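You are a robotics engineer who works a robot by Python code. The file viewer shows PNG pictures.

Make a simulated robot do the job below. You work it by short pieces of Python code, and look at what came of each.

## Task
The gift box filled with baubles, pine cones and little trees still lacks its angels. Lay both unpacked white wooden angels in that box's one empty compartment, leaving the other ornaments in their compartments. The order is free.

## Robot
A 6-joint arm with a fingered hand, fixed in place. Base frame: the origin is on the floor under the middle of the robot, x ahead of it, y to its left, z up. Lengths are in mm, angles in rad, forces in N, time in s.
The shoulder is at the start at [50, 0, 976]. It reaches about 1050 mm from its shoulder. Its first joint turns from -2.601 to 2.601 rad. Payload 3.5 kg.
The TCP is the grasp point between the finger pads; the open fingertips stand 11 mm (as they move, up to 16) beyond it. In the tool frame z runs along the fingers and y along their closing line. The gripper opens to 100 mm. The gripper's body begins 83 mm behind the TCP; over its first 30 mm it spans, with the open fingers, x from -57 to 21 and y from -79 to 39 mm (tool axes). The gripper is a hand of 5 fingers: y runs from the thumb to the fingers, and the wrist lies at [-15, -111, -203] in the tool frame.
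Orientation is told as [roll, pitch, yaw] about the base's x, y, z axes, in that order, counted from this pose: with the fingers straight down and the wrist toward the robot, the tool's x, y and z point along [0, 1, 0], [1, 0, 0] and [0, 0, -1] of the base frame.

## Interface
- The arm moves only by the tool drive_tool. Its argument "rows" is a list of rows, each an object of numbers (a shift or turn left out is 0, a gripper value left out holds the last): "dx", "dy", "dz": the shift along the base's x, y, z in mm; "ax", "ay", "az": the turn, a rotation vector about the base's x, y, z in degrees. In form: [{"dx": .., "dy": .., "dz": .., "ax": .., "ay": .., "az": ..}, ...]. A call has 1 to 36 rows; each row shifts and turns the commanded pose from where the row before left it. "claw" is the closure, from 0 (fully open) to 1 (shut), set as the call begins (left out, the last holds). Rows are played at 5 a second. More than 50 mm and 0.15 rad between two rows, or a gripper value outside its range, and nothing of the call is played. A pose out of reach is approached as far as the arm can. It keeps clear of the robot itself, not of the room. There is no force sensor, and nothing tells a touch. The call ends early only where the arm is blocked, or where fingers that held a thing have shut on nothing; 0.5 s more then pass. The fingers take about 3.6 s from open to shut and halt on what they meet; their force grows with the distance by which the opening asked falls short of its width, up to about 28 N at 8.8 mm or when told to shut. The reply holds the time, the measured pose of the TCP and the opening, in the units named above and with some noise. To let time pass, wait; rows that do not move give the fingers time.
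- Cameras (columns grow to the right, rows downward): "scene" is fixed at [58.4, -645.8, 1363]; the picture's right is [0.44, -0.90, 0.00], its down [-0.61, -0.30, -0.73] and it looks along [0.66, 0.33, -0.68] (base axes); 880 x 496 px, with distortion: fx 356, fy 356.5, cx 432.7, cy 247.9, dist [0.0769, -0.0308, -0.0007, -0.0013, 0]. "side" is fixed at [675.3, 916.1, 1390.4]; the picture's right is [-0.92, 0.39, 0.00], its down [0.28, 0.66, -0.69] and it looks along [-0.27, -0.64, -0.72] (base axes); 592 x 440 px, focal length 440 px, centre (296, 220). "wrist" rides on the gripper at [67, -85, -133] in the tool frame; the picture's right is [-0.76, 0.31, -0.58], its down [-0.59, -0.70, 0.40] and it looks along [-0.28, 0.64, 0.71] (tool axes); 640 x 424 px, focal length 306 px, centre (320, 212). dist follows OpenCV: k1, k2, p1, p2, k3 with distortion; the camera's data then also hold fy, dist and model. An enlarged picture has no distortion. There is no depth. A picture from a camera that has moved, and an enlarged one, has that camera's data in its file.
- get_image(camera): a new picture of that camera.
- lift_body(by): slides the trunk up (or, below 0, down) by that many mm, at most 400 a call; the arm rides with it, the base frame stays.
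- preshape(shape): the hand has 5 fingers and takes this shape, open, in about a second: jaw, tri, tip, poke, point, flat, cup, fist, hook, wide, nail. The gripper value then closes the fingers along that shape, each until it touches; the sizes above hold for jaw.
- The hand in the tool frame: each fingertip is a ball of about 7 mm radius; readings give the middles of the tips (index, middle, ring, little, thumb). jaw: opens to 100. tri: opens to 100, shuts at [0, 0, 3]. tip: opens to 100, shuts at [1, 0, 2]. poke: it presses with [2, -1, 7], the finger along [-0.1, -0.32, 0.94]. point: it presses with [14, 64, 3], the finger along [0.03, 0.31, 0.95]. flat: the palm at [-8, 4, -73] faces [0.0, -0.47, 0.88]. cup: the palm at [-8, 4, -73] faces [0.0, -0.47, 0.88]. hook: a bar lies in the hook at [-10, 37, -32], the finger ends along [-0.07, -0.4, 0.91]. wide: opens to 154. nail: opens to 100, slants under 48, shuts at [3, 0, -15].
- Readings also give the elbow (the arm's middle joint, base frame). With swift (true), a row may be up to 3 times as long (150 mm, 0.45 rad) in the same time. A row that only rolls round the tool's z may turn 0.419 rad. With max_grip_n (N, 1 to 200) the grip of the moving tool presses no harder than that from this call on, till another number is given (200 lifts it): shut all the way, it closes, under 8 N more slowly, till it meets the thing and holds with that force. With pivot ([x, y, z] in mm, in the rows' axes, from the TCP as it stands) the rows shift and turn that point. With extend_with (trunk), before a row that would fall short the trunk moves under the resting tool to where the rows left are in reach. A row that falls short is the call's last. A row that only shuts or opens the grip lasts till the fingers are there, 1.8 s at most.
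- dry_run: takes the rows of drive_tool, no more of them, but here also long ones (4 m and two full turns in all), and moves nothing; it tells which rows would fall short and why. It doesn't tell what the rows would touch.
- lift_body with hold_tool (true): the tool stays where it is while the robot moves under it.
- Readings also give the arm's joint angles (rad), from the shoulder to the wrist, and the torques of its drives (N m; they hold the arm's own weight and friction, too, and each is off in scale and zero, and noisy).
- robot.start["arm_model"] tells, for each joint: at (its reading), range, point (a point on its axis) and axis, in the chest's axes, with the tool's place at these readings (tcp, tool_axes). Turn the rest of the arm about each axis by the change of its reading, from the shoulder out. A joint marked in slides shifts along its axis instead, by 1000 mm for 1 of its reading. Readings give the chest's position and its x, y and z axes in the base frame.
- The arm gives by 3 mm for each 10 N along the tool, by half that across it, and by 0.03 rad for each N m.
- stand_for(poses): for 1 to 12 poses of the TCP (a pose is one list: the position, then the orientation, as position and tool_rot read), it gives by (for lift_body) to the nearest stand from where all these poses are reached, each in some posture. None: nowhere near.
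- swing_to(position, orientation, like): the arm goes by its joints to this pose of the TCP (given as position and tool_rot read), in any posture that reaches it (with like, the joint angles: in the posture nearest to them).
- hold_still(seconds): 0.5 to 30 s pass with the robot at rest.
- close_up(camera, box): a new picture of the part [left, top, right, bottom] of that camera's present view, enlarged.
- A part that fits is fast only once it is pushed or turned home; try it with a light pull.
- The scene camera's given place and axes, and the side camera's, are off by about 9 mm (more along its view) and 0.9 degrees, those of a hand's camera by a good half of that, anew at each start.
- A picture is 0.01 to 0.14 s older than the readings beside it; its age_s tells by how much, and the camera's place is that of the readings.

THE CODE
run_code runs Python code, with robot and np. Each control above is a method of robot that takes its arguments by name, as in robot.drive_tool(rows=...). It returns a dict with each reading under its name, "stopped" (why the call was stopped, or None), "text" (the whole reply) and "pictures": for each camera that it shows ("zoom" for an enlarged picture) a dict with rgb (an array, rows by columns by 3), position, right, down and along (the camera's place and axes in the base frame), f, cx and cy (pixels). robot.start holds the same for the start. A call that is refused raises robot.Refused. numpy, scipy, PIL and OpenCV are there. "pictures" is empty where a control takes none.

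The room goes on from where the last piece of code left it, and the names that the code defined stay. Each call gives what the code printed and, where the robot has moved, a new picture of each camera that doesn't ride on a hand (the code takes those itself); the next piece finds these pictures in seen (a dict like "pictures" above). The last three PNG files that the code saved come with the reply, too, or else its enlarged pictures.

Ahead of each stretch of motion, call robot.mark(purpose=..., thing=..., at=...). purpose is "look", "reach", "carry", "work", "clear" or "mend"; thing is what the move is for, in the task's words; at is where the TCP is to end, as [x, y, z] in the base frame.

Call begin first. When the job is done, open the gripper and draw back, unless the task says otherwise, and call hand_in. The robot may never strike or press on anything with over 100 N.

Request:
begin()

```text
The code runs in /workdir/runs/start0.
t: 0.0
position: [386.2, 483.2, 875.5]
tool_rot: [-0.003, -0.002, 0.0]
gripper_width: 99.9
shape: jaw
fingertips: [[6.5, 55.2, 0.0], [-11.0, 57.4, 3.5], [-27.7, 57.3, -0.2], [-43.2, 52.8, -21.5], [-0.1, -58.0, 2.7]]
joint angles: [-1.119, 1.768, 0.0, 0.049, -0.574, -1.468, 1.091]
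joint torques: [-0.39, 16.41, 0.68, 5.49, -0.75, 0.37, 0.05]
elbow: [233.3, 382.1, 1059.1]
trunk travel left (down, up): [-471.0, 239.0]
chest position: [-1.5, 1.3, 975.4]
chest axes: [[1.0, -0.0002, 0.0013], [0.0002, 1.0, -0.0017], [-0.0013, 0.0017, 1.0]]
at 0 s; pictures: scene, side
```

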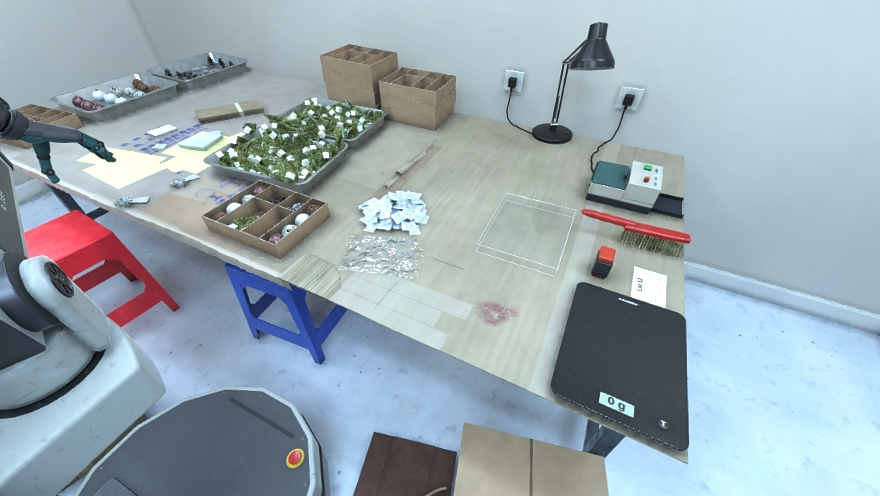

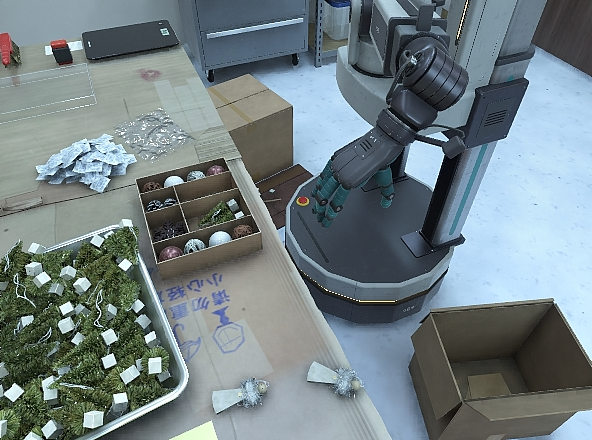

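```python
from PIL import Image
import json
print({k:v for k,v in robot.start.items() if k not in('pictures','text')})
def cam(p): return {k:(np.round(v,4).tolist() if k!='rgb' and not isinstance(v,str) else (v if isinstance(v,str) else v.shape)) for k,v in p.items()}
for k,p in robot.start['pictures'].items(): print(k,cam(p))
z1=robot.close_up(camera='side',box=[125,145,275,285])['pictures']['zoom']
z2=robot.close_up(camera='side',box=[200,335,380,440])['pictures']['zoom']
z3=robot.close_up(camera='scene',box=[190,165,345,270])['pictures']['zoom']
for i,z in enumerate([z1,z2,z3]):
    print(cam(z)); Image.fromarray(z['rgb']).save(f'z{i+1}.png')
```

```text
{'stopped': None, 't': 0.0, 'position': [386.2, 483.2, 875.5], 'tool_rot': [-0.003, -0.002, 0.0], 'gripper_width': 99.9, 'shape': 'jaw', 'fingertips': [[6.5, 55.2, 0.0], [-11.0, 57.4, 3.5], [-27.7, 57.3, -0.2], [-43.2, 52.8, -21.5], [-0.1, -58.0, 2.7]], 'joint angles': [-1.119, 1.768, 0.0, 0.049, -0.574, -1.468, 1.091], 'joint torques': [-0.39, 16.41, 0.68, 5.49, -0.75, 0.37, 0.05], 'elbow': [233.3, 382.1, 1059.1], 'trunk travel left (down, up)': [-471.0, 239.0], 'chest position': [-1.5, 1.3, 975.4], 'chest axes': [[1.0, -0.0002, 0.0013], [0.0002, 1.0, -0.0017], [-0.0013, 0.0017, 1.0]], 'arm_model': {'at': [-1.11876, 1.76715, 0.0, 0.04939, -0.57491, -1.46835, 1.09101], 'range': [[-2.56563, 2.56563], [0.66323, 2.40855], [0.0, 0.0], [0.0, 0.33161], [-2.86234, 2.86234], [-2.00713, 2.00713], [-3.00197, 3.00197]], 'point': [[51.1, -1.4, -129.8], [51.3, -1.7, 0.2], [205.6, 315.8, 70.8], [235.3, 377.0, 84.4], [235.3, 377.0, 84.4], [278.2, 465.1, 104.0], [317.2, 465.3, 52.1]], 'axis': [[-0.0013, 0.0017, -1.0], [0.8996, -0.4368, -0.0019], [0.0, 0.0, 0.0], [0.4287, 0.8819, 0.1961], [0.4287, 0.8819, 0.1961], [0.7093, -0.463, 0.5316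], [0.6005, 0.0019, -0.7996]], 'slides': [False, False, False, True, False, False, False], 'tcp': [389.1, 480.6, -99.0], 'tool_axes': [[0.0001, 1.0, 0.0025], [1.0, -0.0001, -0.0016], [-0.0016, 0.0025, -1.0]]}}
scene {'position': [58.4, -645.8, 1363.0], 'right': [0.4447, -0.8957, 0.0], 'down': [-0.6078, -0.3018, -0.7345], 'along': [0.6579, 0.3266, -0.6786], 'f': 356.0, 'cx': 432.7, 'cy': 247.9, 'fy': 356.5, 'dist': [0.0769, -0.0308, -0.0007, -0.0013, 0.0], 'model': 'radial', 'age_s': 0.061, 'rgb': (496, 880, 3)}
wrist {'position': [301.9, 550.5, 1008.9], 'right': [0.3056, -0.7566, 0.5781], 'down': [-0.7036, -0.5885, -0.3983], 'along': [0.6415, -0.285, -0.7122], 'f': 306.4, 'cx': 320.0, 'cy': 212.0, 'age_s': 0.017, 'rgb': (424, 640, 3)}
side {'position': [675.3, 916.1, 1390.4], 'right': [-0.919, 0.3943, 0.0], 'down': [0.2837, 0.6614, -0.6943], 'along': [-0.2737, -0.638, -0.7197], 'f': 440.0, 'cx': 296.0, 'cy': 220.0, 'age_s': 0.082, 'rgb': (440, 592, 3)}
{'position': [675.3, 916.1, 1390.4], 'right': [-0.919, 0.3943, 0.0], 'down': [0.2837, 0.6614, -0.6943], 'along': [-0.2737, -0.638, -0.7197], 'f': 1382.9, 'cx': 597.7, 'cy': 235.7, 'age_s': 0.082, 'rgb': (440, 592, 3)}
{'position': [675.3, 916.1, 1390.4], 'right': [-0.919, 0.3943, 0.0], 'down': [0.2837, 0.6614, -0.6943], 'along': [-0.2737, -0.638, -0.7197], 'f': 1447.2, 'cx': 315.7, 'cy': -283.6, 'age_s': 0.082, 'rgb': (440, 592, 3)}
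{'position': [58.4, -645.8, 1363.0], 'right': [0.4447, -0.8957, 0.0], 'down': [-0.6078, -0.3018, -0.7345], 'along': [0.6579, 0.3266, -0.6786], 'f': 1703.6, 'cx': 1211.3, 'cy': 392.2, 'age_s': 0.061, 'rgb': (497, 880, 3)}
at 0 s; pictures: z1.png, z2.png, z3.png
```

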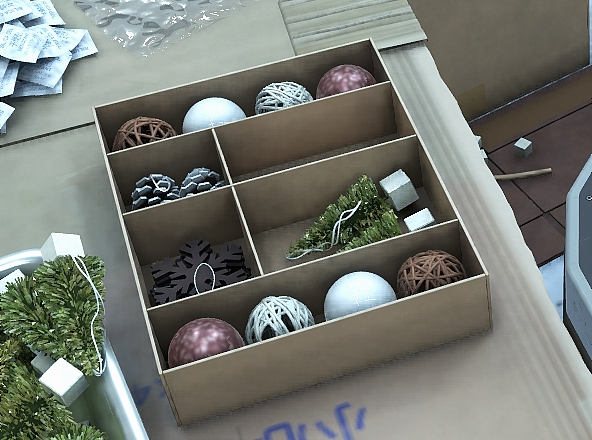

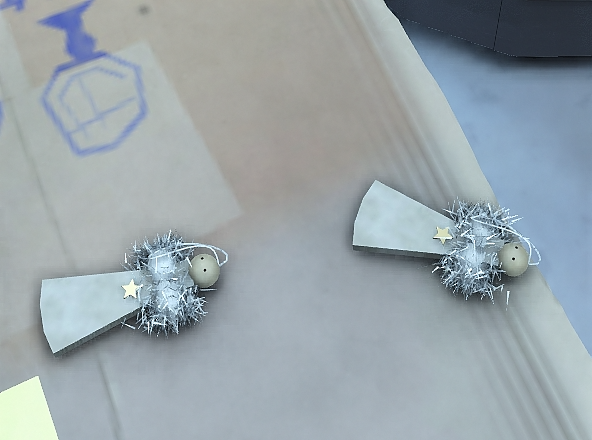

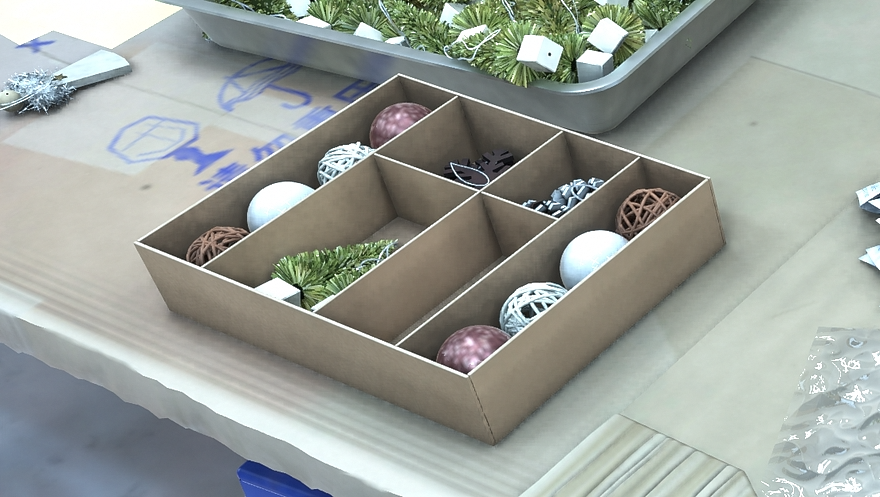

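```python
z4=robot.close_up(camera='scene',box=[100,155,220,225])['pictures']['zoom']
w0=robot.get_image(camera='wrist')['pictures']['wrist']
z5=robot.close_up(camera='side',box=[290,110,420,240])['pictures']['zoom']
for n,z in [('z4',z4),('w0',w0),('z5',z5)]:
    print(cam(z)); Image.fromarray(z['rgb']).save(f'{n}.png')
```

```text
{'position': [58.4, -645.8, 1363.0], 'right': [0.4447, -0.8957, 0.0], 'down': [-0.6078, -0.3018, -0.7345], 'along': [0.6579, 0.3266, -0.6786], 'f': 2586.8, 'cx': 2347.4, 'cy': 655.3, 'age_s': 0.061, 'rgb': (497, 880, 3)}
{'position': [301.9, 550.5, 1008.9], 'right': [0.3056, -0.7566, 0.5781], 'down': [-0.7036, -0.5885, -0.3983], 'along': [0.6415, -0.285, -0.7122], 'f': 306.4, 'cx': 320.0, 'cy': 212.0, 'age_s': 0.017, 'rgb': (424, 640, 3)}
{'position': [675.3, 916.1, 1390.4], 'right': [-0.919, 0.3943, 0.0], 'down': [0.2837, 0.6614, -0.6943], 'along': [-0.2737, -0.638, -0.7197], 'f': 1489.3, 'cx': 96.3, 'cy': 372.3, 'age_s': 0.082, 'rgb': (440, 592, 3)}
at 0 s; pictures: z4.png, w0.png, z5.png
```

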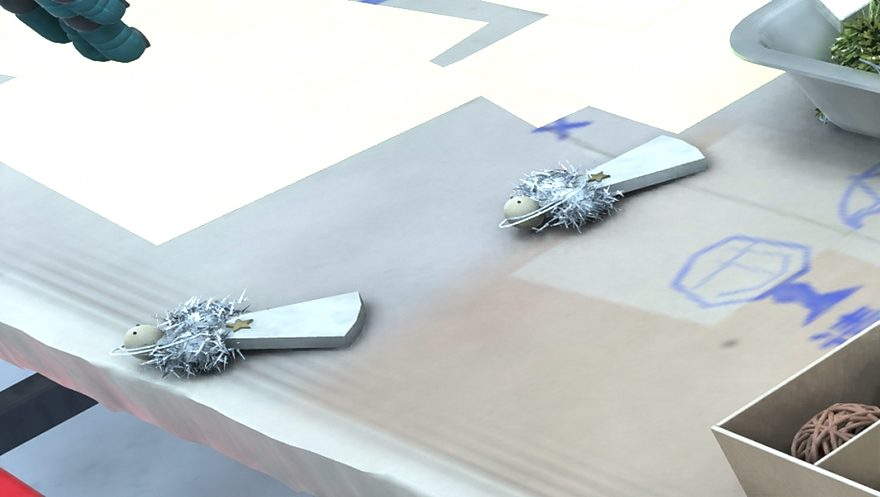

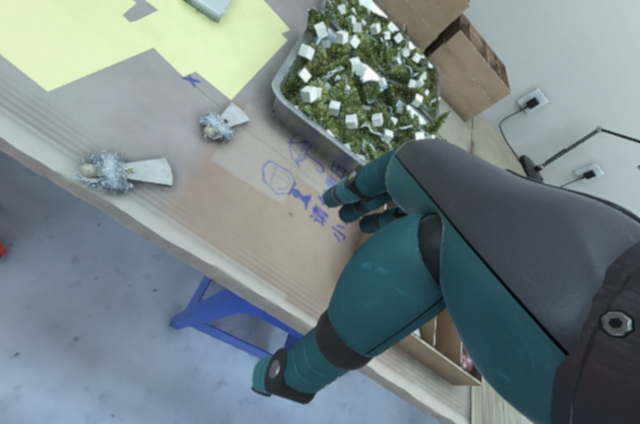

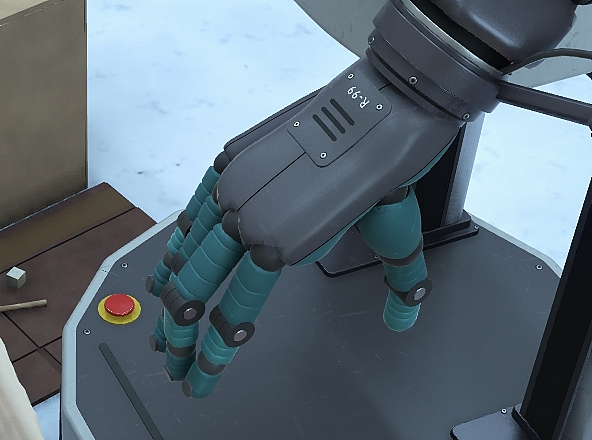

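```python
def ray(p,u,v):
    d=np.array(p['along'])+np.array(p['right'])*(u-p['cx'])/p['f']+np.array(p['down'])*(v-p['cy'])/p.get('fy',p['f'])
    return np.array(p['position'],float),d/np.linalg.norm(d)
def tri(*obs):
    A=np.zeros((3,3));b=np.zeros(3);rs=[ray(*o) for o in obs]
    for o,d in rs:
        M=np.eye(3)-np.outer(d,d);A+=M;b+=M@o
    x=np.linalg.solve(A,b)
    return x.round(1),[round(float(np.linalg.norm(np.cross(x-o,d))),1) for o,d in rs]
def onz(p,u,v,z):
    o,d=ray(p,u,v);return (o+d*(z-o[2])/d[2]).round(1)
def proj(p,X):
    d=np.array(X,float)-np.array(p['position']);zz=d@np.array(p['along'])
    return np.array([p['cx']+p['f']*(d@np.array(p['right']))/zz,p['cy']+p['f']*(d@np.array(p['down']))/zz])
pairs={'box near-left top':((489,274),(136,243)),'box far-left top':((162,372),(399,74)),'box far-right top':((94,107),(710,178)),'box near-right top':((371,39),(469,376)),
'E near-right':((390,81),(395,344)),'E near-left':((416,135),(313,311)),'E far-left':((232,184),(480,191)),'E far-right':((213,128),(558,219)),'box near-left bottom':((492,329),(170,309))}
for k,(a,b) in pairs.items(): print(k,tri((z1,*a),(z3,*b)))
pa={'A head':((514,257),(142,340)),'A star':((443,234),(240,325)),'A c1':((376,180),(347,336)),'A c2':((353,245),(359,292)),
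'B head':((204,269),(521,211)),'B star':((131,289),(598,177)),'B c1':((42,280),(706,157)),'B c2':((54,353),(664,135))}
for k,(a,b) in pa.items(): print(k,tri((z2,*a),(z4,*b)))
w1=robot.close_up(camera='wrist',box=[60,85,270,215])['pictures']['zoom'];Image.fromarray(w1['rgb']).save('w1.png');print(cam(w1))
z6=robot.close_up(camera='side',box=[290,345,380,415])['pictures']['zoom'];Image.fromarray(z6['rgb']).save('z6.png')
z7=robot.close_up(camera='side',box=[195,360,285,430])['pictures']['zoom'];Image.fromarray(z7['rgb']).save('z7.png')
```

```text
box near-left top (array([504.6, 320.8, 717.5]), [6.2, 6.2])
box far-left top (array([717.6, 317.8, 718.2]), [5.6, 5.6])
box far-right top (array([715.5,  44.8, 717.6]), [5.6, 5.6])
box near-right top (array([503.5,  47.5, 716.8]), [6.6, 6.6])
E near-right (array([505.1, 104.5, 717.9]), [6.1, 6.1])
E near-left (array([505.9, 170.7, 717.6]), [6.0, 6.0])
E far-left (array([639.8, 168.2, 717.5]), [5.3, 5.3])
E far-right (array([639.2, 103.3, 717.1]), [5.4, 5.4])
box near-left bottom (array([505.5, 322.6, 663.7]), [5.4, 5.4])
A head (array([465.6, 669.3, 677.1]), [4.4, 4.4])
A star (array([493. , 643.7, 675.6]), [4.8, 4.8])
A c1 (array([511.6, 601.1, 670.6]), [5.6, 5.6])
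A c2 (array([536.8, 628.7, 670.7]), [5.1, 5.1])
B head (array([611.2, 612.5, 676. ]), [4.8, 4.8])
B star (array([648.2, 607.1, 675.2]), [5.1, 5.1])
B c1 (array([687.9, 582.9, 670.7]), [5.3, 5.3])
B c2 (array([692.5, 619.9, 670.6]), [5.6, 5.6])
{'position': [301.9, 550.5, 1008.9], 'right': [0.3056, -0.7566, 0.5781], 'down': [-0.7036, -0.5885, -0.3983], 'along': [0.6415, -0.285, -0.7122], 'f': 933.9, 'cx': 792.4, 'cy': 401.0, 'age_s': 0.017, 'rgb': (424, 640, 3)}
at 0 s; pictures: w1.png, z6.png, z7.png
```

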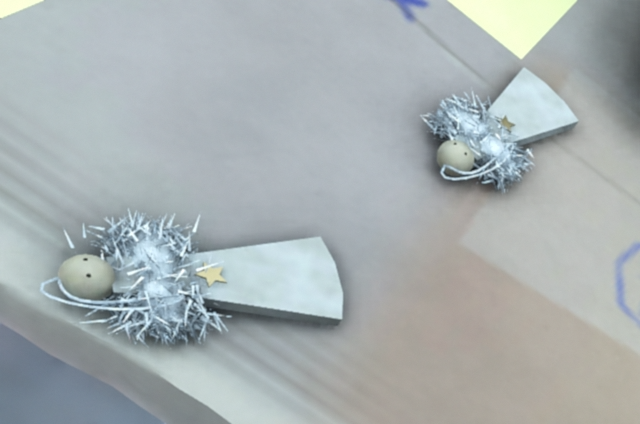

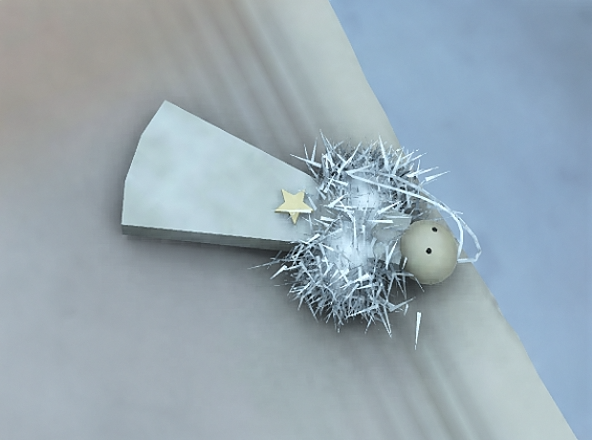

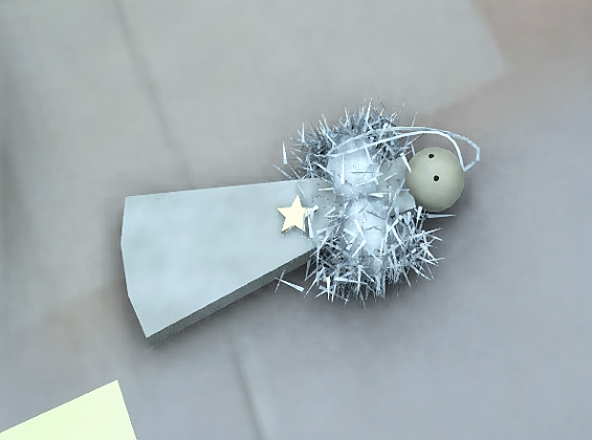

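```python
from scipy.spatial.transform import Rotation as Rot
from PIL import ImageDraw
R0=np.array([[0,1,0],[1,0,0],[0,0,-1.]]).T
def toolR(rpy): return Rot.from_euler('xyz',rpy).as_matrix()@R0
def pose(r): return np.array(r['position'],float),toolR(r['tool_rot'])
def tips(r):
    p,R=pose(r);return np.array(r['fingertips'])@R.T+p
def overlay(z,pts,name,rad=7):
    im=Image.fromarray(z['rgb']);d=ImageDraw.Draw(im)
    for X in pts:
        u,v=proj(z,X);rr=z['f']*rad/((np.array(X)-np.array(z['position']))@np.array(z['along']))
        d.ellipse([u-rr,v-rr,u+rr,v+rr],outline=(255,0,0))
    im.save(name)
s0=robot.start
z8=robot.close_up(camera='scene',box=[0,110,140,195])['pictures']['zoom']
z9=robot.close_up(camera='side',box=[305,160,405,235])['pictures']['zoom']
w2=robot.close_up(camera='wrist',box=[160,150,480,424])['pictures']['zoom']
overlay(z8,tips(s0),'a.png');overlay(z9,tips(s0),'b.png');overlay(w2,tips(s0),'c.png')
for z in (z8,z9,w2): print([proj(z,X).round(1).tolist() for X in tips(s0)])
```

```text
[[620.7, 307.5], [654.6, 321.2], [672.7, 322.5], [654.7, 291.5], [348.3, 445.1]]
[[121.0, 385.1], [85.8, 353.8], [61.3, 305.2], [55.2, 211.0], [464.4, 263.8]]
[[347.2, 74.1], [372.9, 97.8], [405.3, 116.5], [465.1, 127.0], [249.8, 364.6]]
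at 0 s; pictures: a.png, b.png, c.png
```

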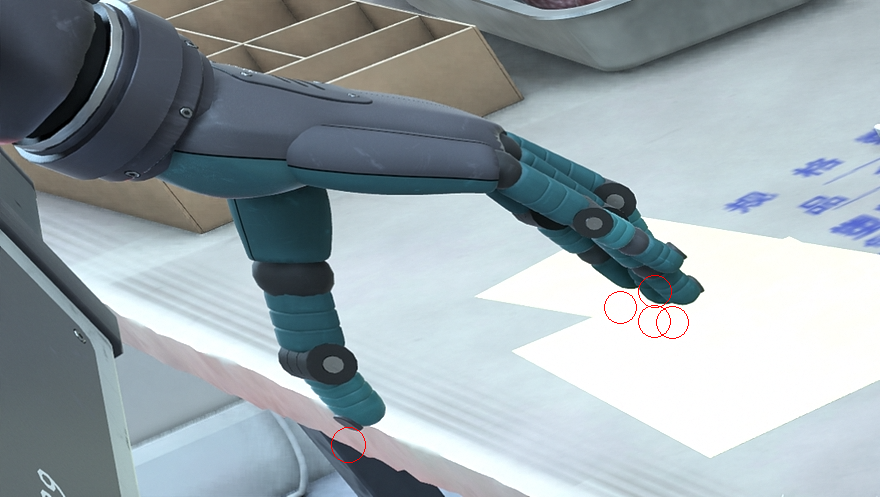

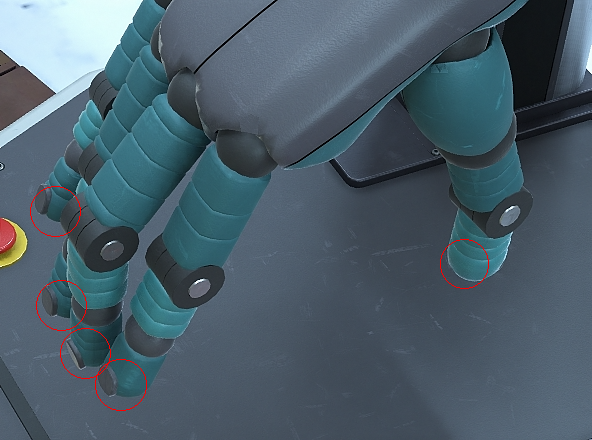

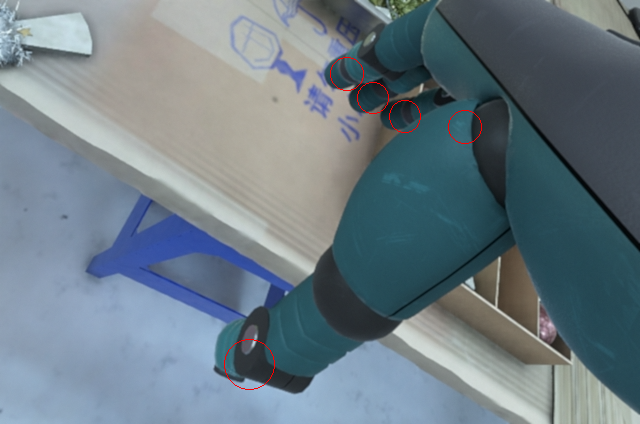

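```python
w3=robot.close_up(camera='wrist',box=[380,300,530,400])['pictures']['zoom'];Image.fromarray(w3['rgb']).save('a.png')
w4=robot.close_up(camera='wrist',box=[400,0,640,200])['pictures']['zoom'];Image.fromarray(w4['rgb']).save('b.png')
z10=robot.close_up(camera='scene',box=[360,20,660,160])['pictures']['zoom'];Image.fromarray(z10['rgb']).save('c.png')
```

```text
at 0 s; pictures: a.png, b.png, c.png
```

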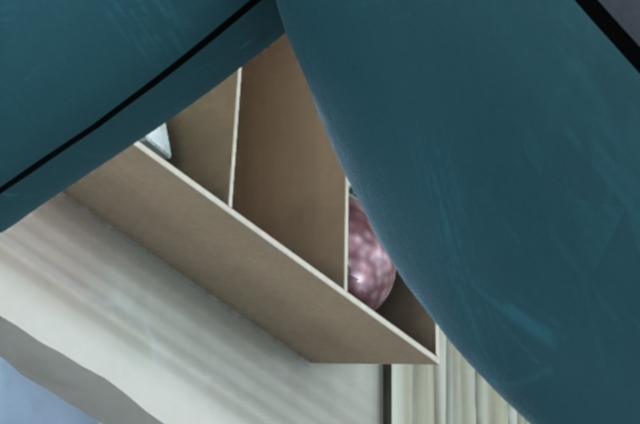

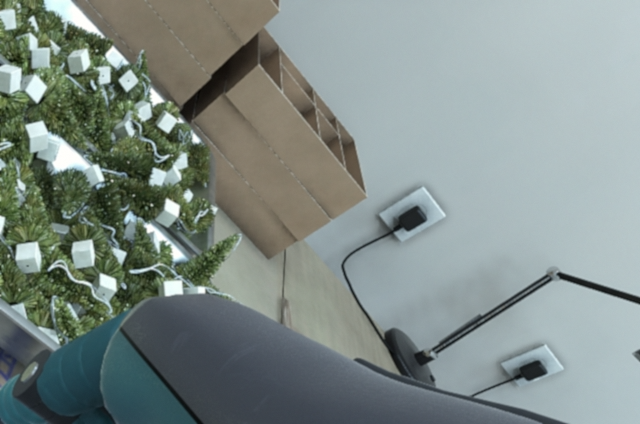

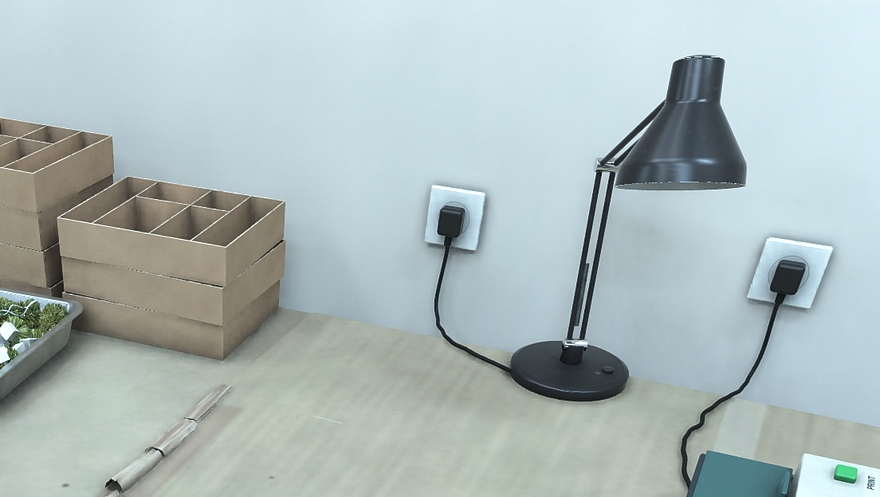

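```python
from scipy.optimize import least_squares
for z in (z1,z2,z5,z6,z7,z9): z['cam']='side'
for z in (z3,z4,z8,z10): z['cam']='scene'
for z in (w0,w1,w2,w3,w4): z['cam']='wrist'
OBS=[]  # (name, picture, u, v, sigma px)
for k,(a,b) in pairs.items(): OBS+=[(k,z1,*a,1.2),(k,z3,*b,1.2)]
for k,(a,b) in pa.items(): OBS+=[(k,z4,*b,1.8)]
for k,a in {'A head':(429,252),'A star':(294,205),'A c1':(166,100),'A c2':(122,224)}.items(): OBS.append((k,z6,*a,1.8))
for k,a in {'B head':(435,181),'B star':(295,214),'B c1':(126,197),'B c2':(147,337),'paper':(117,380)}.items(): OBS.append((k,z7,*a,1.8))
OBS.append(('paper',z4,678,133,1.8))
for k,a in {'A head':(86,279),'A star':(211,275),'A c1':(343,318),'A c2':(321,237),'B head':(455,157),'B star':(507,123),'B c1':(577,121),'B c2':(524,67),'paper':(521,59)}.items(): OBS.append((k,w1,*a,1.2))
for k,a in {'box near-right top':(437,361),'E near-right':(346,292),'E near-left':(230,209)}.items(): OBS.append((k,w3,*a,2))
for k,(a,b) in {'s1':((258,64),(58,217)),'s2':((366,196),(226,247)),'s3':((354,140),(285,202)),'s4':((264,28),(127,177)),'s5':((269,259),(223,360))}.items(): OBS+=[(k,w4,*a,1.5),(k,z10,*b,1.2)]
T=tips(s0)
FIX=[(T[4],z8,368,409,3),(T[2],z8,685,290,3),(T[3],z8,668,258,4),(T[0],z9,126,377,3),(T[1],z9,91,346,4),(T[4],z9,473,258,4),(T[0],w2,340,75,3),(T[1],w2,365,99,3),(T[2],w2,395,115,3),(T[4],w2,239,357,5)]
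CI={'side':0,'scene':1,'wrist':2}
def corr(p,c=None):
    c=CAL[CI[p['cam']]] if c is None else c[CI[p['cam']]]
    M=np.array([p['right'],p['down'],p['along']],float).T
    M2=M@Rot.from_rotvec(c[3:]).as_matrix()
    q=dict(p);q['position']=np.array(p['position'])+M@c[:3];q['right'],q['down'],q['along']=M2.T
    return q
def BA():
    global CAL,P
    names=sorted({o[0] for o in OBS});ix={n:i for i,n in enumerate(names)}
    X0=np.array([tri(*[(o[1],o[2],o[3]) for o in OBS if o[0]==n])[0] for n in names])
    sig=np.array([[5,5,9,.009,.009,.009]]*2+[[3,3,5,.006,.006,.006]])
    def res(x):
        c=x[:18].reshape(3,6)*sig;X=x[18:].reshape(-1,3);r=[x[:18]];cc={}
        def g(p):
            if id(p) not in cc: cc[id(p)]=corr(p,c)
            return cc[id(p)]
        for n,p,u,v,s in OBS: r.append((proj(g(p),X[ix[n]])-(u,v))/s)
        for Y,p,u,v,s in FIX: r.append((proj(g(p),Y)-(u,v))/s)
        zt=np.array([X[ix[n]][2] for n in names if n.endswith('top') or n.startswith('E ')]);r.append((zt-zt.mean())/.5)
        zt=np.array([X[ix[n]][2] for n in ('paper','s5','box near-left bottom')]);r.append((zt-zt.mean())/1.)
        return np.concatenate(r)
    s=least_squares(res,np.r_[np.zeros(18),X0.ravel()],loss='soft_l1',f_scale=2)
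    CAL=s.x[:18].reshape(3,6)*sig;P={n:s.x[18:].reshape(-1,3)[ix[n]] for n in names}
    print('cost',s.cost,len(s.fun));print(np.round(CAL,4))
    sd=np.sqrt(np.diag(np.linalg.inv(s.jac.T@s.jac)))[18:].reshape(-1,3)
    for n in names: print(n,P[n].round(1),sd[ix[n]].round(1))
    f=s.fun[18:18+2*(len(OBS)+len(FIX))].reshape(-1,2)
    for o,e in zip(OBS+FIX,f):
        if np.abs(e).max()>1.5: print('res',o[0],o[1]['cam'],e.round(1))
BA()
```

```text
cost 16.163101160293344 165
[[ 3.6670e-01  1.6855e+00  5.2609e+00 -1.2000e-03 -2.2000e-03 -7.0000e-03]
 [-2.9994e+00  6.9736e+00 -6.0091e+00 -4.5000e-03  1.5000e-03 -4.6000e-03]
 [ 2.4788e+00 -4.2530e-01 -8.1150e+00 -9.0000e-04  1.7000e-03 -7.8000e-03]]
A c1 [504.3 598.7 659.2] [1.  1.1 1.4]
A c2 [529.6 626.3 659. ] [1.1 1.2 1.4]
A head [457.7 666.6 663.7] [1.  1.3 1.5]
A star [485.4 641.4 663.5] [1.  1.2 1.4]
B c1 [681.7 582.5 658.6] [1.6 1.5 1.5]
B c2 [686.6 619.5 658.7] [1.7 1.5 1.5]
B head [605.  611.7 663.3] [1.3 1.3 1.4]
B star [642.1 605.9 663.7] [1.5 1.4 1.5]
E far-left [636.4 168.1 707.6] [1.6 2.1 1.2]
E far-right [636.4 103.3 707.5] [1.8 2.4 1.2]
E near-left [501.3 168.7 707.8] [1.3 1.8 1.2]
E near-right [501.2 103.  707.9] [1.4 2.  1.2]
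box far-left top [713.7 318.  707.8] [1.7 1.9 1.2]
box far-right top [713.8  45.6 707.6] [2.1 2.7 1.2]
box near-left bottom [499.7 320.1 653.3] [1.1 1.5 1.4]
box near-left top [499.1 318.2 707.6] [1.  1.4 1.1]
box near-right top [500.3  46.1 707.5] [1.6 2.3 1.2]
paper [696.5 624.6 653. ] [1.7 1.6 1.5]
s1 [1416.5  292.6  818.1] [6.  4.2 2.6]
s2 [1423.1   20.2  817.5] [6.2 4.7 2.6]
s3 [1635.8   24.1  816.9] [7.7 5.4 3. ]
s4 [1609.1  286.3  821.9] [7.5 5.  3. ]
s5 [1420.6   21.9  653.2] [6.4 4.8 1.9]
res A head scene [1.5 0.8]
at 0 s; pictures: none, as the robot has not moved
```

```python
def angel(n):
    e=(P[n+' c1']+P[n+' c2'])/2;a=e-P[n+' head'];a[2]=0;L=np.linalg.norm(a);a/=L
    return a,L
for n in 'AB':
    a,L=angel(n);print(n,a.round(3),np.degrees(np.arctan2(a[1],a[0])).round(1),L.round(1),np.linalg.norm(P[n+' c1']-P[n+' c2']).round(1),(P[n+' star']-P[n+' head'])@a)
c7=corr(z7);aB,_=angel('B');nB=np.array([-aB[1],aB[0],0])
for nm,(u,v,z) in {'edge1':(300,180,662.5),'edge2':(310,250,662.5),'wing1':(352,168,666),'wing2':(368,228,666),'wingtip1':(350,110,664),'wingtip2':(370,298,664),'e1':(121,243,658.6),'e2':(128,292,658.6),'loop':(480,155,668),'headtop':(465,178,663.3),'neck':(408,195,665),'wing low':(305,160,664),'wing low2':(315,270,664)}.items():
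    X=onz(c7,u,v,z)-P['B star'];print(nm,round(X@aB,1),round(X@nB,1))
print('bottom corner',[ (z,onz(c7,152,345,z)) for z in (651,652,653,654)])
robot.mark(purpose='reach',thing='first white wooden angel',at=[490,637,662])
r=robot.preshape(shape='tip');print(r['text'])
h1=robot.close_up(camera='scene',box=[0,110,140,195])['pictures']['zoom'];h1['cam']='scene'
h2=robot.close_up(camera='side',box=[305,160,405,235])['pictures']['zoom'];h2['cam']='side'
h3=robot.get_image(camera='wrist')['pictures']['wrist'];h3['cam']='wrist'
overlay(corr(h1),tips(r),'a.png');overlay(corr(h2),tips(r),'b.png');overlay(corr(h3),tips(r),'c.png');r_open=r
```

```text
A [ 0.738 -0.674  0.   ] -42.4 80.3 37.4 37.461902310398074
B [ 0.991 -0.134  0.   ] -7.7 79.8 37.4 37.52968287225266
edge1 -2.9 -9.0
edge2 -2.2 9.9
wing1 -16.7 -7.0
wing2 -17.8 9.7
wingtip1 -19.3 -23.7
wingtip2 -14.8 26.6
e1 45.3 -6.4
e2 45.3 6.7
loop -50.2 -0.8
headtop -45.2 2.1
neck -29.6 3.4
wing low -5.2 -13.3
wing low2 -2.5 16.0
bottom corner [(651, array([686. , 618.8, 651. ])), (652, array([686. , 619.2, 652. ])), (653, array([686. , 619.6, 653. ])), (654, array([685.9, 620. , 654. ]))]
t: 0.9
position: [385.3, 485.0, 875.4]
tool_rot: [-0.003, -0.002, 0.0]
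gripper_width: 99.7
shape: tip
fingertips: [[1.5, 54.9, -0.8], [-9.1, -10.8, -29.9], [-23.7, -15.3, -35.6], [-34.9, -13.0, -41.5], [-0.1, -58.0, 2.7]]
joint angles: [-1.121, 1.766, 0.0, 0.049, -0.576, -1.468, 1.093]
joint torques: [-0.19, 16.83, 0.59, 6.0, -0.69, 0.34, 0.0]
elbow: [229.5, 376.9, 1059.8]
trunk travel left (down, up): [-471.0, 239.0]
chest position: [-1.5, 1.3, 975.4]
chest axes: [[1.0, 0.0, 0.0013], [0.0, 1.0, -0.0017], [-0.0013, 0.0017, 1.0]]
at 1 s; pictures: scene, side, a.png, b.png, c.png
```

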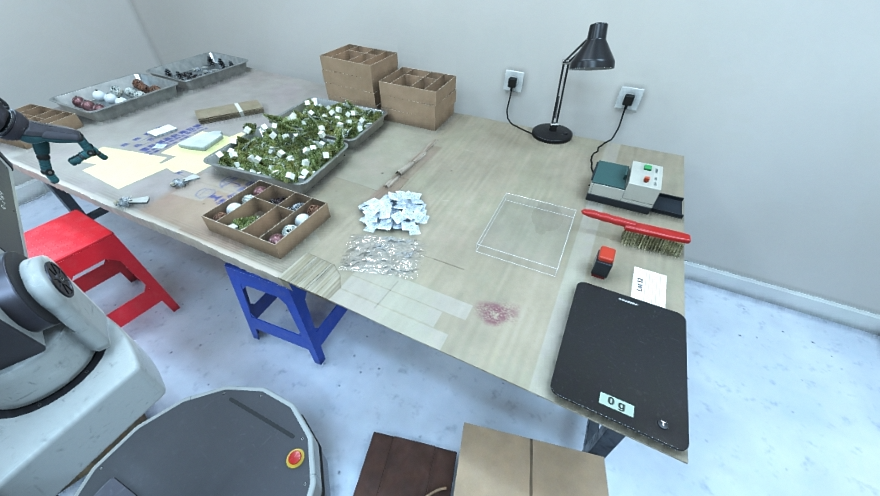

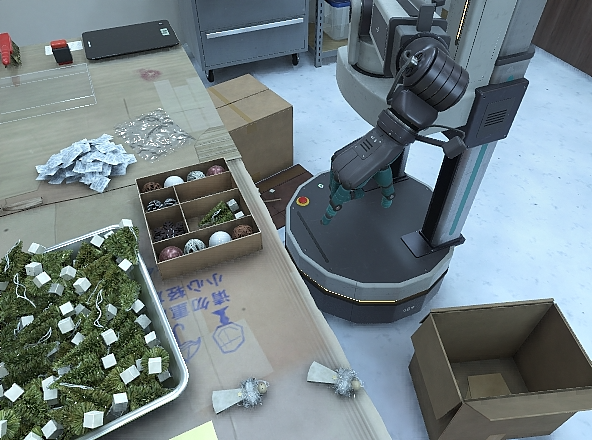

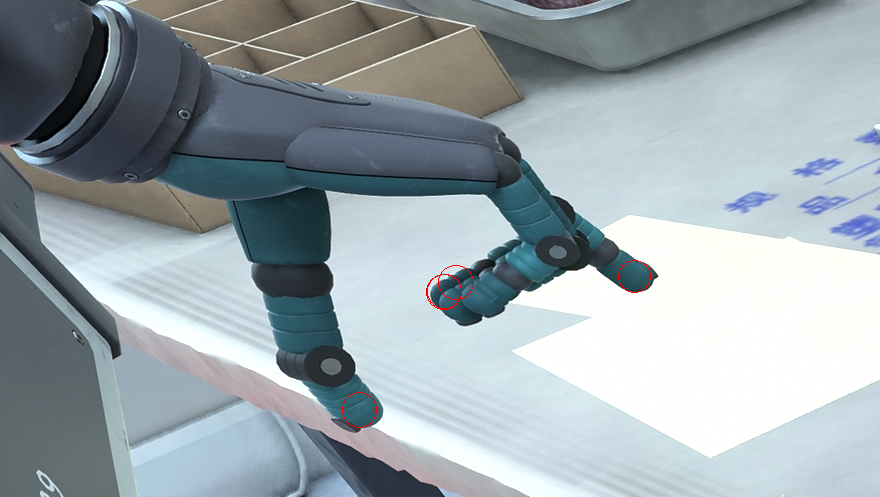

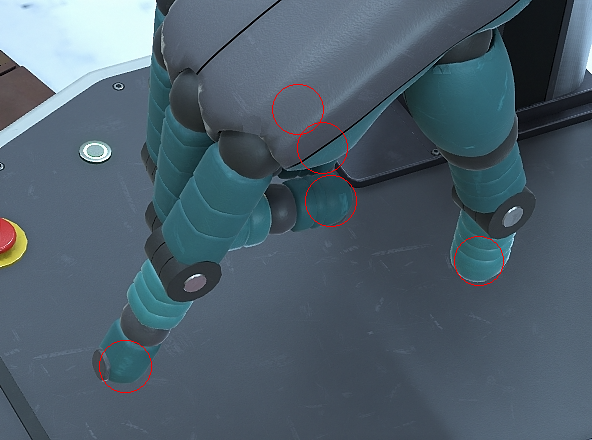

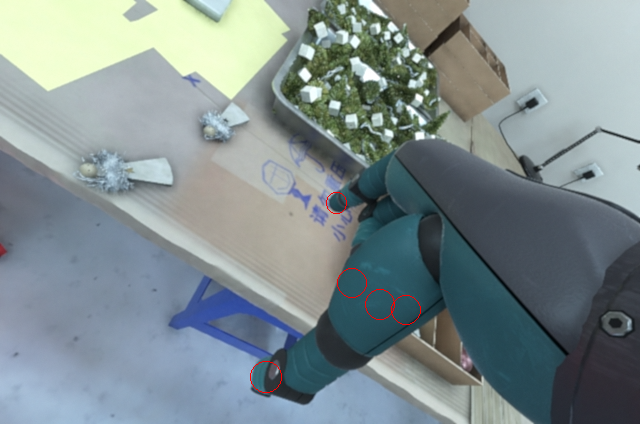

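```python
def onx(pic,u,v,r,x):
    p,R=pose(r);o,d=ray(corr(pic),u,v);o=R.T@(o-p);d=R.T@d
    return (o+d*(x-o[0])/d[0]).round(1)
def tritool(r,*obs):
    p,R=pose(r);X,e=tri(*[(corr(a),u,v) for a,u,v in obs]);return (R.T@(X-p)).round(1),e
print('thumb MCP',tritool(r,(h1,292,275),(h2,476,133)))
print('thumb IP',tritool(r,(h1,316,363),(h2,494,200)))
print('thumb IP side',onx(h1,330,366,r,-9),onx(h2,512,217,r,9))
print('thumb base',tritool(r,(h1,280,190),(h2,457,35)))
print('index DIP',tritool(r,(h1,606,252),(h2,146,322)))
print('index PIP',tritool(r,(h1,560,218),(h2,184,262)),onx(h2,195,283,r,13))
print('index MCP',onx(h2,245,155,r,8))
def path_rows(p0,R0_,wps,step=40,rstep=0.12):
    # smooth curve through the waypoints [(pos,R),...], eased at both ends
    from scipy.interpolate import PchipInterpolator
    ps=np.array([p0]+[w[0] for w in wps],float);Rs=[R0_]+[w[1] for w in wps]
    rv=np.array([Rot.from_matrix(R@R0_.T).as_rotvec() for R in Rs])
    d=np.maximum(np.linalg.norm(np.diff(ps,axis=0),axis=1)/step,np.linalg.norm(np.diff(rv,axis=0),axis=1)/rstep)
    s=np.r_[0,np.cumsum(np.maximum(d,1e-3))]
    f=PchipInterpolator(s,np.c_[ps,rv]);n=int(np.ceil(s[-1]))+2
    w=np.ones(n)
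    for i,k in enumerate((.35,.72)):
        w[i]=min(w[i],k);w[-1-i]=min(w[-1-i],k)
    q=f(np.r_[0,np.cumsum(w)]/w.sum()*s[-1]);rows=[]
    for a,b in zip(q[:-1],q[1:]):
        dr=np.degrees((Rot.from_rotvec(b[3:])*Rot.from_rotvec(a[3:]).inv()).as_rotvec())
        rows.append(dict(zip(('dx','dy','dz','ax','ay','az'),map(float,np.r_[b[:3]-a[:3],dr]))))
    return rows
aA,_=angel('A');yawA=np.arctan2(aA[1],aA[0])+np.pi/2
gA=P['A star']+7*aA;print(gA,np.degrees(yawA))
RA=toolR([0,0,yawA])
rows=path_rows(*pose(r),[(np.r_[gA[:2],715],RA)]);print(len(rows))
print(robot.dry_run(rows=rows+[{'dz':-55},{'dz':100},{'dx':70,'dy':-500,'az':42},{'dz':-80}])['text'])
```

```text
thumb MCP (array([  2.5, -46.1, -52.2]), [0.4, 0.4])
thumb IP (array([ -0.6, -59.3, -20.3]), [0.3, 0.3])
thumb IP side [ -9.  -58.5 -20.8] [  9.  -58.6 -22.3]
thumb base (array([ -2.7, -35.1, -84.7]), [1.8, 1.8])
index DIP (array([  0.8,  50. , -15.3]), [0.6, 0.6])
index PIP (array([  1.4,  41.7, -35.1]), [1.7, 1.7]) [ 13.   42.7 -38.6]
index MCP [  8.   29.  -74.4]
[490.53491655 636.65017603 663.49941802] 47.596215381763976
9
every row is in reach
fingertips at the last pose, as now bent (base frame): [[562.0, 189.0, 680.0], [572.0, 123.0, 710.0], [587.0, 119.0, 715.0], [598.0, 121.0, 721.0], [562.0, 76.0, 677.0]]
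at 1 s; pictures: scene, side
```

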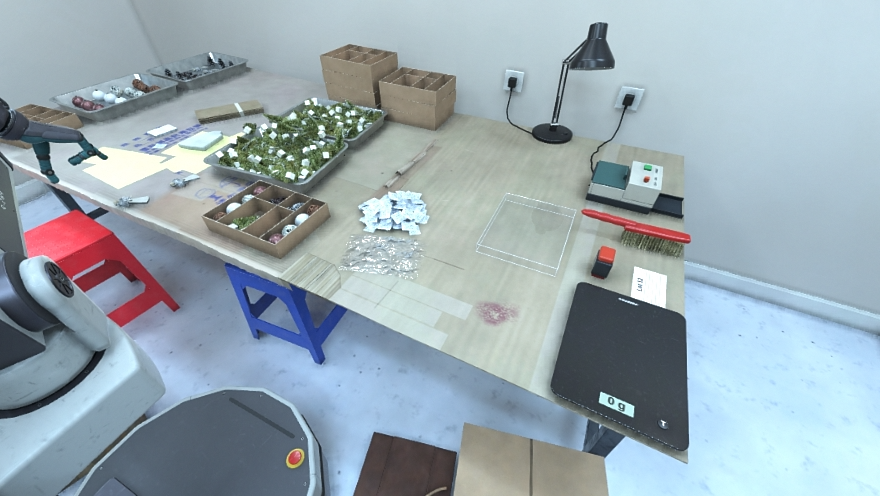

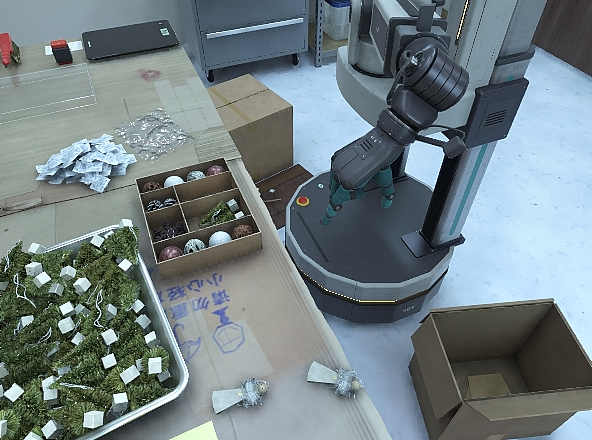

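```python
robot.mark(purpose='reach',thing='first white wooden angel',at=[490.5,636.7,663])
rows=path_rows(*pose(r),[(np.r_[gA[:2],705],RA)],step=35)
cmd_p,cmd_R=np.r_[gA[:2],705],RA
r=robot.drive_tool(rows=rows,claw=0.62);print(r['text'])
def zoom(camname,X,half):
    full=robot.get_image(camera=camname)['pictures'][camname]
    u,v=proj(full,X)
    if camname=='scene':
        x,y=(u-full['cx'])/full['f'],(v-full['cy'])/full['f'];r2=x*x+y*y;k=1+.0769*r2-.0308*r2*r2
        u,v=full['cx']+full['f']*x*k,full['cy']+full['f']*y*k
    H,W=full['rgb'].shape[:2];hw=half*W/H
    u=np.clip(u,hw,W-hw);v=np.clip(v,half,H-half)
    z=robot.close_up(camera=camname,box=[int(u-hw),int(v-half),int(u+hw),int(v+half)])['pictures']['zoom'];z['cam']=camname
    return z
p,R=pose(r);rh=r
k1=zoom('scene',p+[0,0,10],42);k2=zoom('side',p+[0,0,5],55);k3=zoom('wrist',p-[0,0,20],110)
for z,n in ((k1,'a'),(k2,'b'),(k3,'c')): overlay(corr(z),list(tips(r)[[0,4]])+[P['A head']],n+'.png')
```

```text
t: 3.9
position: [491.8, 635.2, 706.3]
tool_rot: [-0.002, 0.006, 0.831]
gripper_width: 36.7
shape: tip
fingertips: [[-0.1, 26.4, 4.0], [-8.7, -11.3, -32.7], [-22.7, -17.2, -40.8], [-33.3, -16.0, -49.6], [0.2, -26.9, 2.8]]
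joint angles: [-0.958, 1.473, 0.0, 0.183, -0.103, -0.836, 0.171]
joint torques: [-0.37, 21.55, 0.77, -1.94, -0.05, 0.66, 0.09]
elbow: [370.5, 460.0, 923.4]
joints allow a turn about the tool's z of: [1.745, -1.745]
trunk travel left (down, up): [-471.0, 239.0]
chest position: [-1.2, 1.5, 975.4]
chest axes: [[1.0, 0.0, 0.001], [0.0, 1.0, -0.0019], [-0.001, 0.0019, 1.0]]
at 4 s; pictures: scene, side, a.png, b.png, c.png
```

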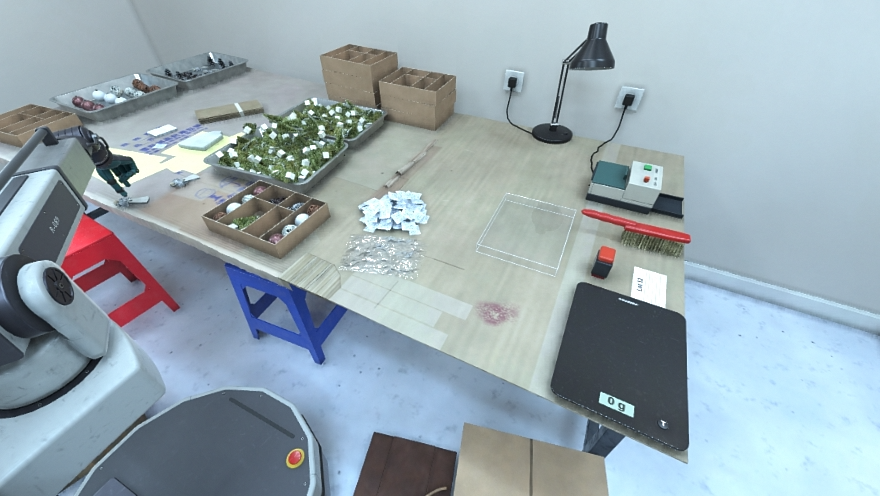

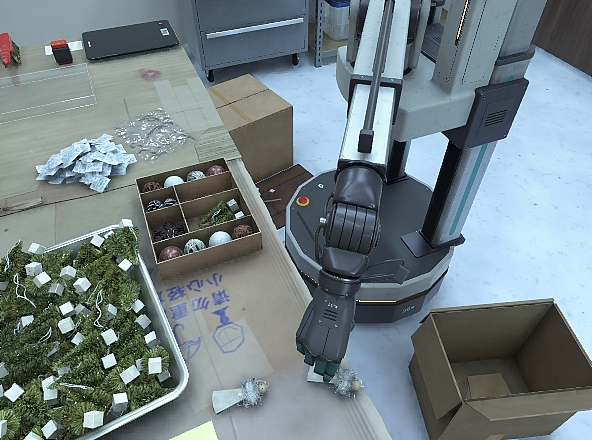

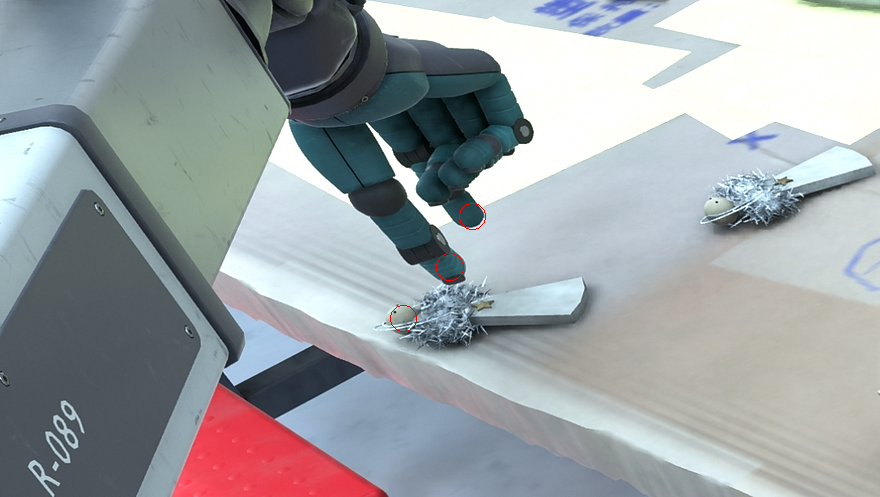

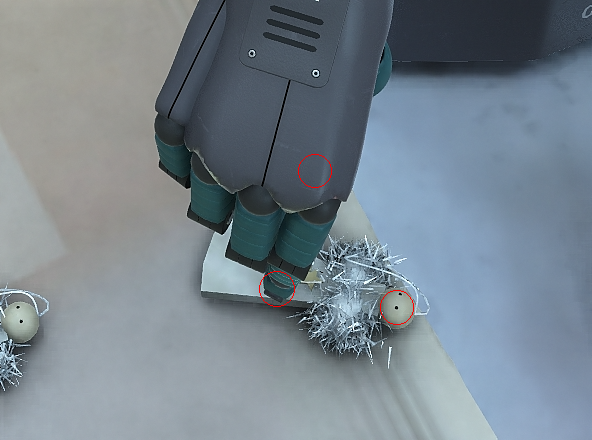

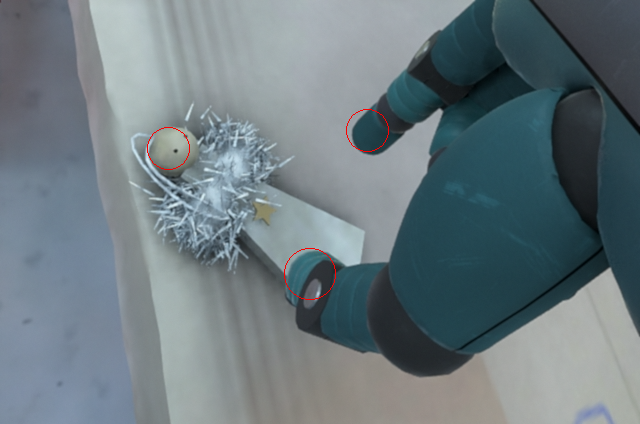

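```python
OBS+=[('A head',k3,171,152,2),('A star',k3,263,212,2),('A c2',k3,365,232,2)]
T=tips(rh)
FIX+=[(T[0],k3,372,134,3),(T[4],k3,309,277,5),(T[0],k1,471,214,2),(T[4],k1,451,267,2)]
BA()
print('thumb IP',onx(k3,313,293,rh,9),onx(k1,440,241,rh,-9))
print('thumb MCP',onx(k1,378,194,rh,0),onx(k3,425,315,rh,0),tritool(rh,(k1,378,194),(k3,425,315)))
print('index PIP',onx(k3,423,52,rh,12),'DIP',onx(k3,395,113,rh,1))
print('little PIP',onx(k1,524,131,rh,-50))
k4=robot.get_image(camera='wrist')['pictures']['wrist'];k4['cam']='wrist'
overlay(corr(k4),[P[n] for n in P if (P[n]-np.array(k4['position']))@np.array(k4['along'])>0],'a.png',rad=3)
k5=zoom('wrist',P['A star'],55);Image.fromarray(k5['rgb']).save('b.png')
k6=zoom('scene',P['A star'],22);Image.fromarray(k6['rgb']).save('c.png')
```

```text
cost 19.154681361095243 179
[[ 4.0690e-01  1.6512e+00  6.5367e+00 -1.1000e-03 -2.1000e-03 -5.8000e-03]
 [-4.3424e+00  6.9684e+00 -6.4796e+00 -5.1000e-03  2.4000e-03 -3.8000e-03]
 [ 1.5759e+00 -1.1705e+00 -7.3331e+00 -2.8000e-03  3.7000e-03 -7.3000e-03]]
A c1 [504.5 598.3 659.4] [0.7 0.7 1. ]
A c2 [529.7 625.8 659.3] [0.7 0.6 0.9]
A head [458.  666.1 663.9] [0.6 0.7 1. ]
A star [485.6 640.9 663.8] [0.6 0.6 0.9]
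B c1 [681.6 581.7 658.7] [1.  0.9 1.1]
B c2 [686.5 618.8 658.8] [1.1 0.9 1.1]
B head [605.  611.1 663.4] [0.9 0.8 1. ]
B star [642.  605.2 663.8] [0.9 0.8 1. ]
E far-left [635.9 167.9 707.7] [1.4 1.8 1. ]
E far-right [635.8 103.1 707.6] [1.6 2.  1.1]
E near-left [501.  168.8 707.8] [1.2 1.5 1. ]
E near-right [500.8 103.  708. ] [1.3 1.8 1. ]
box far-left top [713.3 317.5 707.8] [1.3 1.5 1. ]
box far-right top [713.1  45.3 707.7] [1.8 2.2 1.1]
box near-left bottom [499.5 319.9 653.4] [1.  1.3 1.1]
box near-left top [498.9 318.  707.7] [1.  1.2 1. ]
box near-right top [499.8  46.1 707.6] [1.5 2.  1.1]
paper [696.4 623.8 653. ] [1.1 0.9 1.1]
s1 [1415.2  290.9  817.9] [5.  3.2 2.4]
s2 [1421.3   18.7  817.6] [5.1 3.6 2.5]
s3 [1633.4   22.2  817. ] [6.4 4.  2.9]
s4 [1607.3  284.2  821.8] [6.3 3.8 2.8]
s5 [1418.7   20.3  653.3] [5.3 3.7 1.6]
res A head scene [1.8 0.6]
thumb IP [  9.  -40.  -20.2] [ -9.  -40.6 -19.7]
thumb MCP [  0.  -46.9 -53.8] [  0.  -44.4 -50.7] (array([  1. , -45.1, -52.5]), [0.3, 0.3])
index PIP [ 12.   29.1 -35.8] DIP [  1.   26.5 -11.2]
little PIP [-50.   13.4 -45.1]
at 4 s; pictures: a.png, b.png, c.png
```

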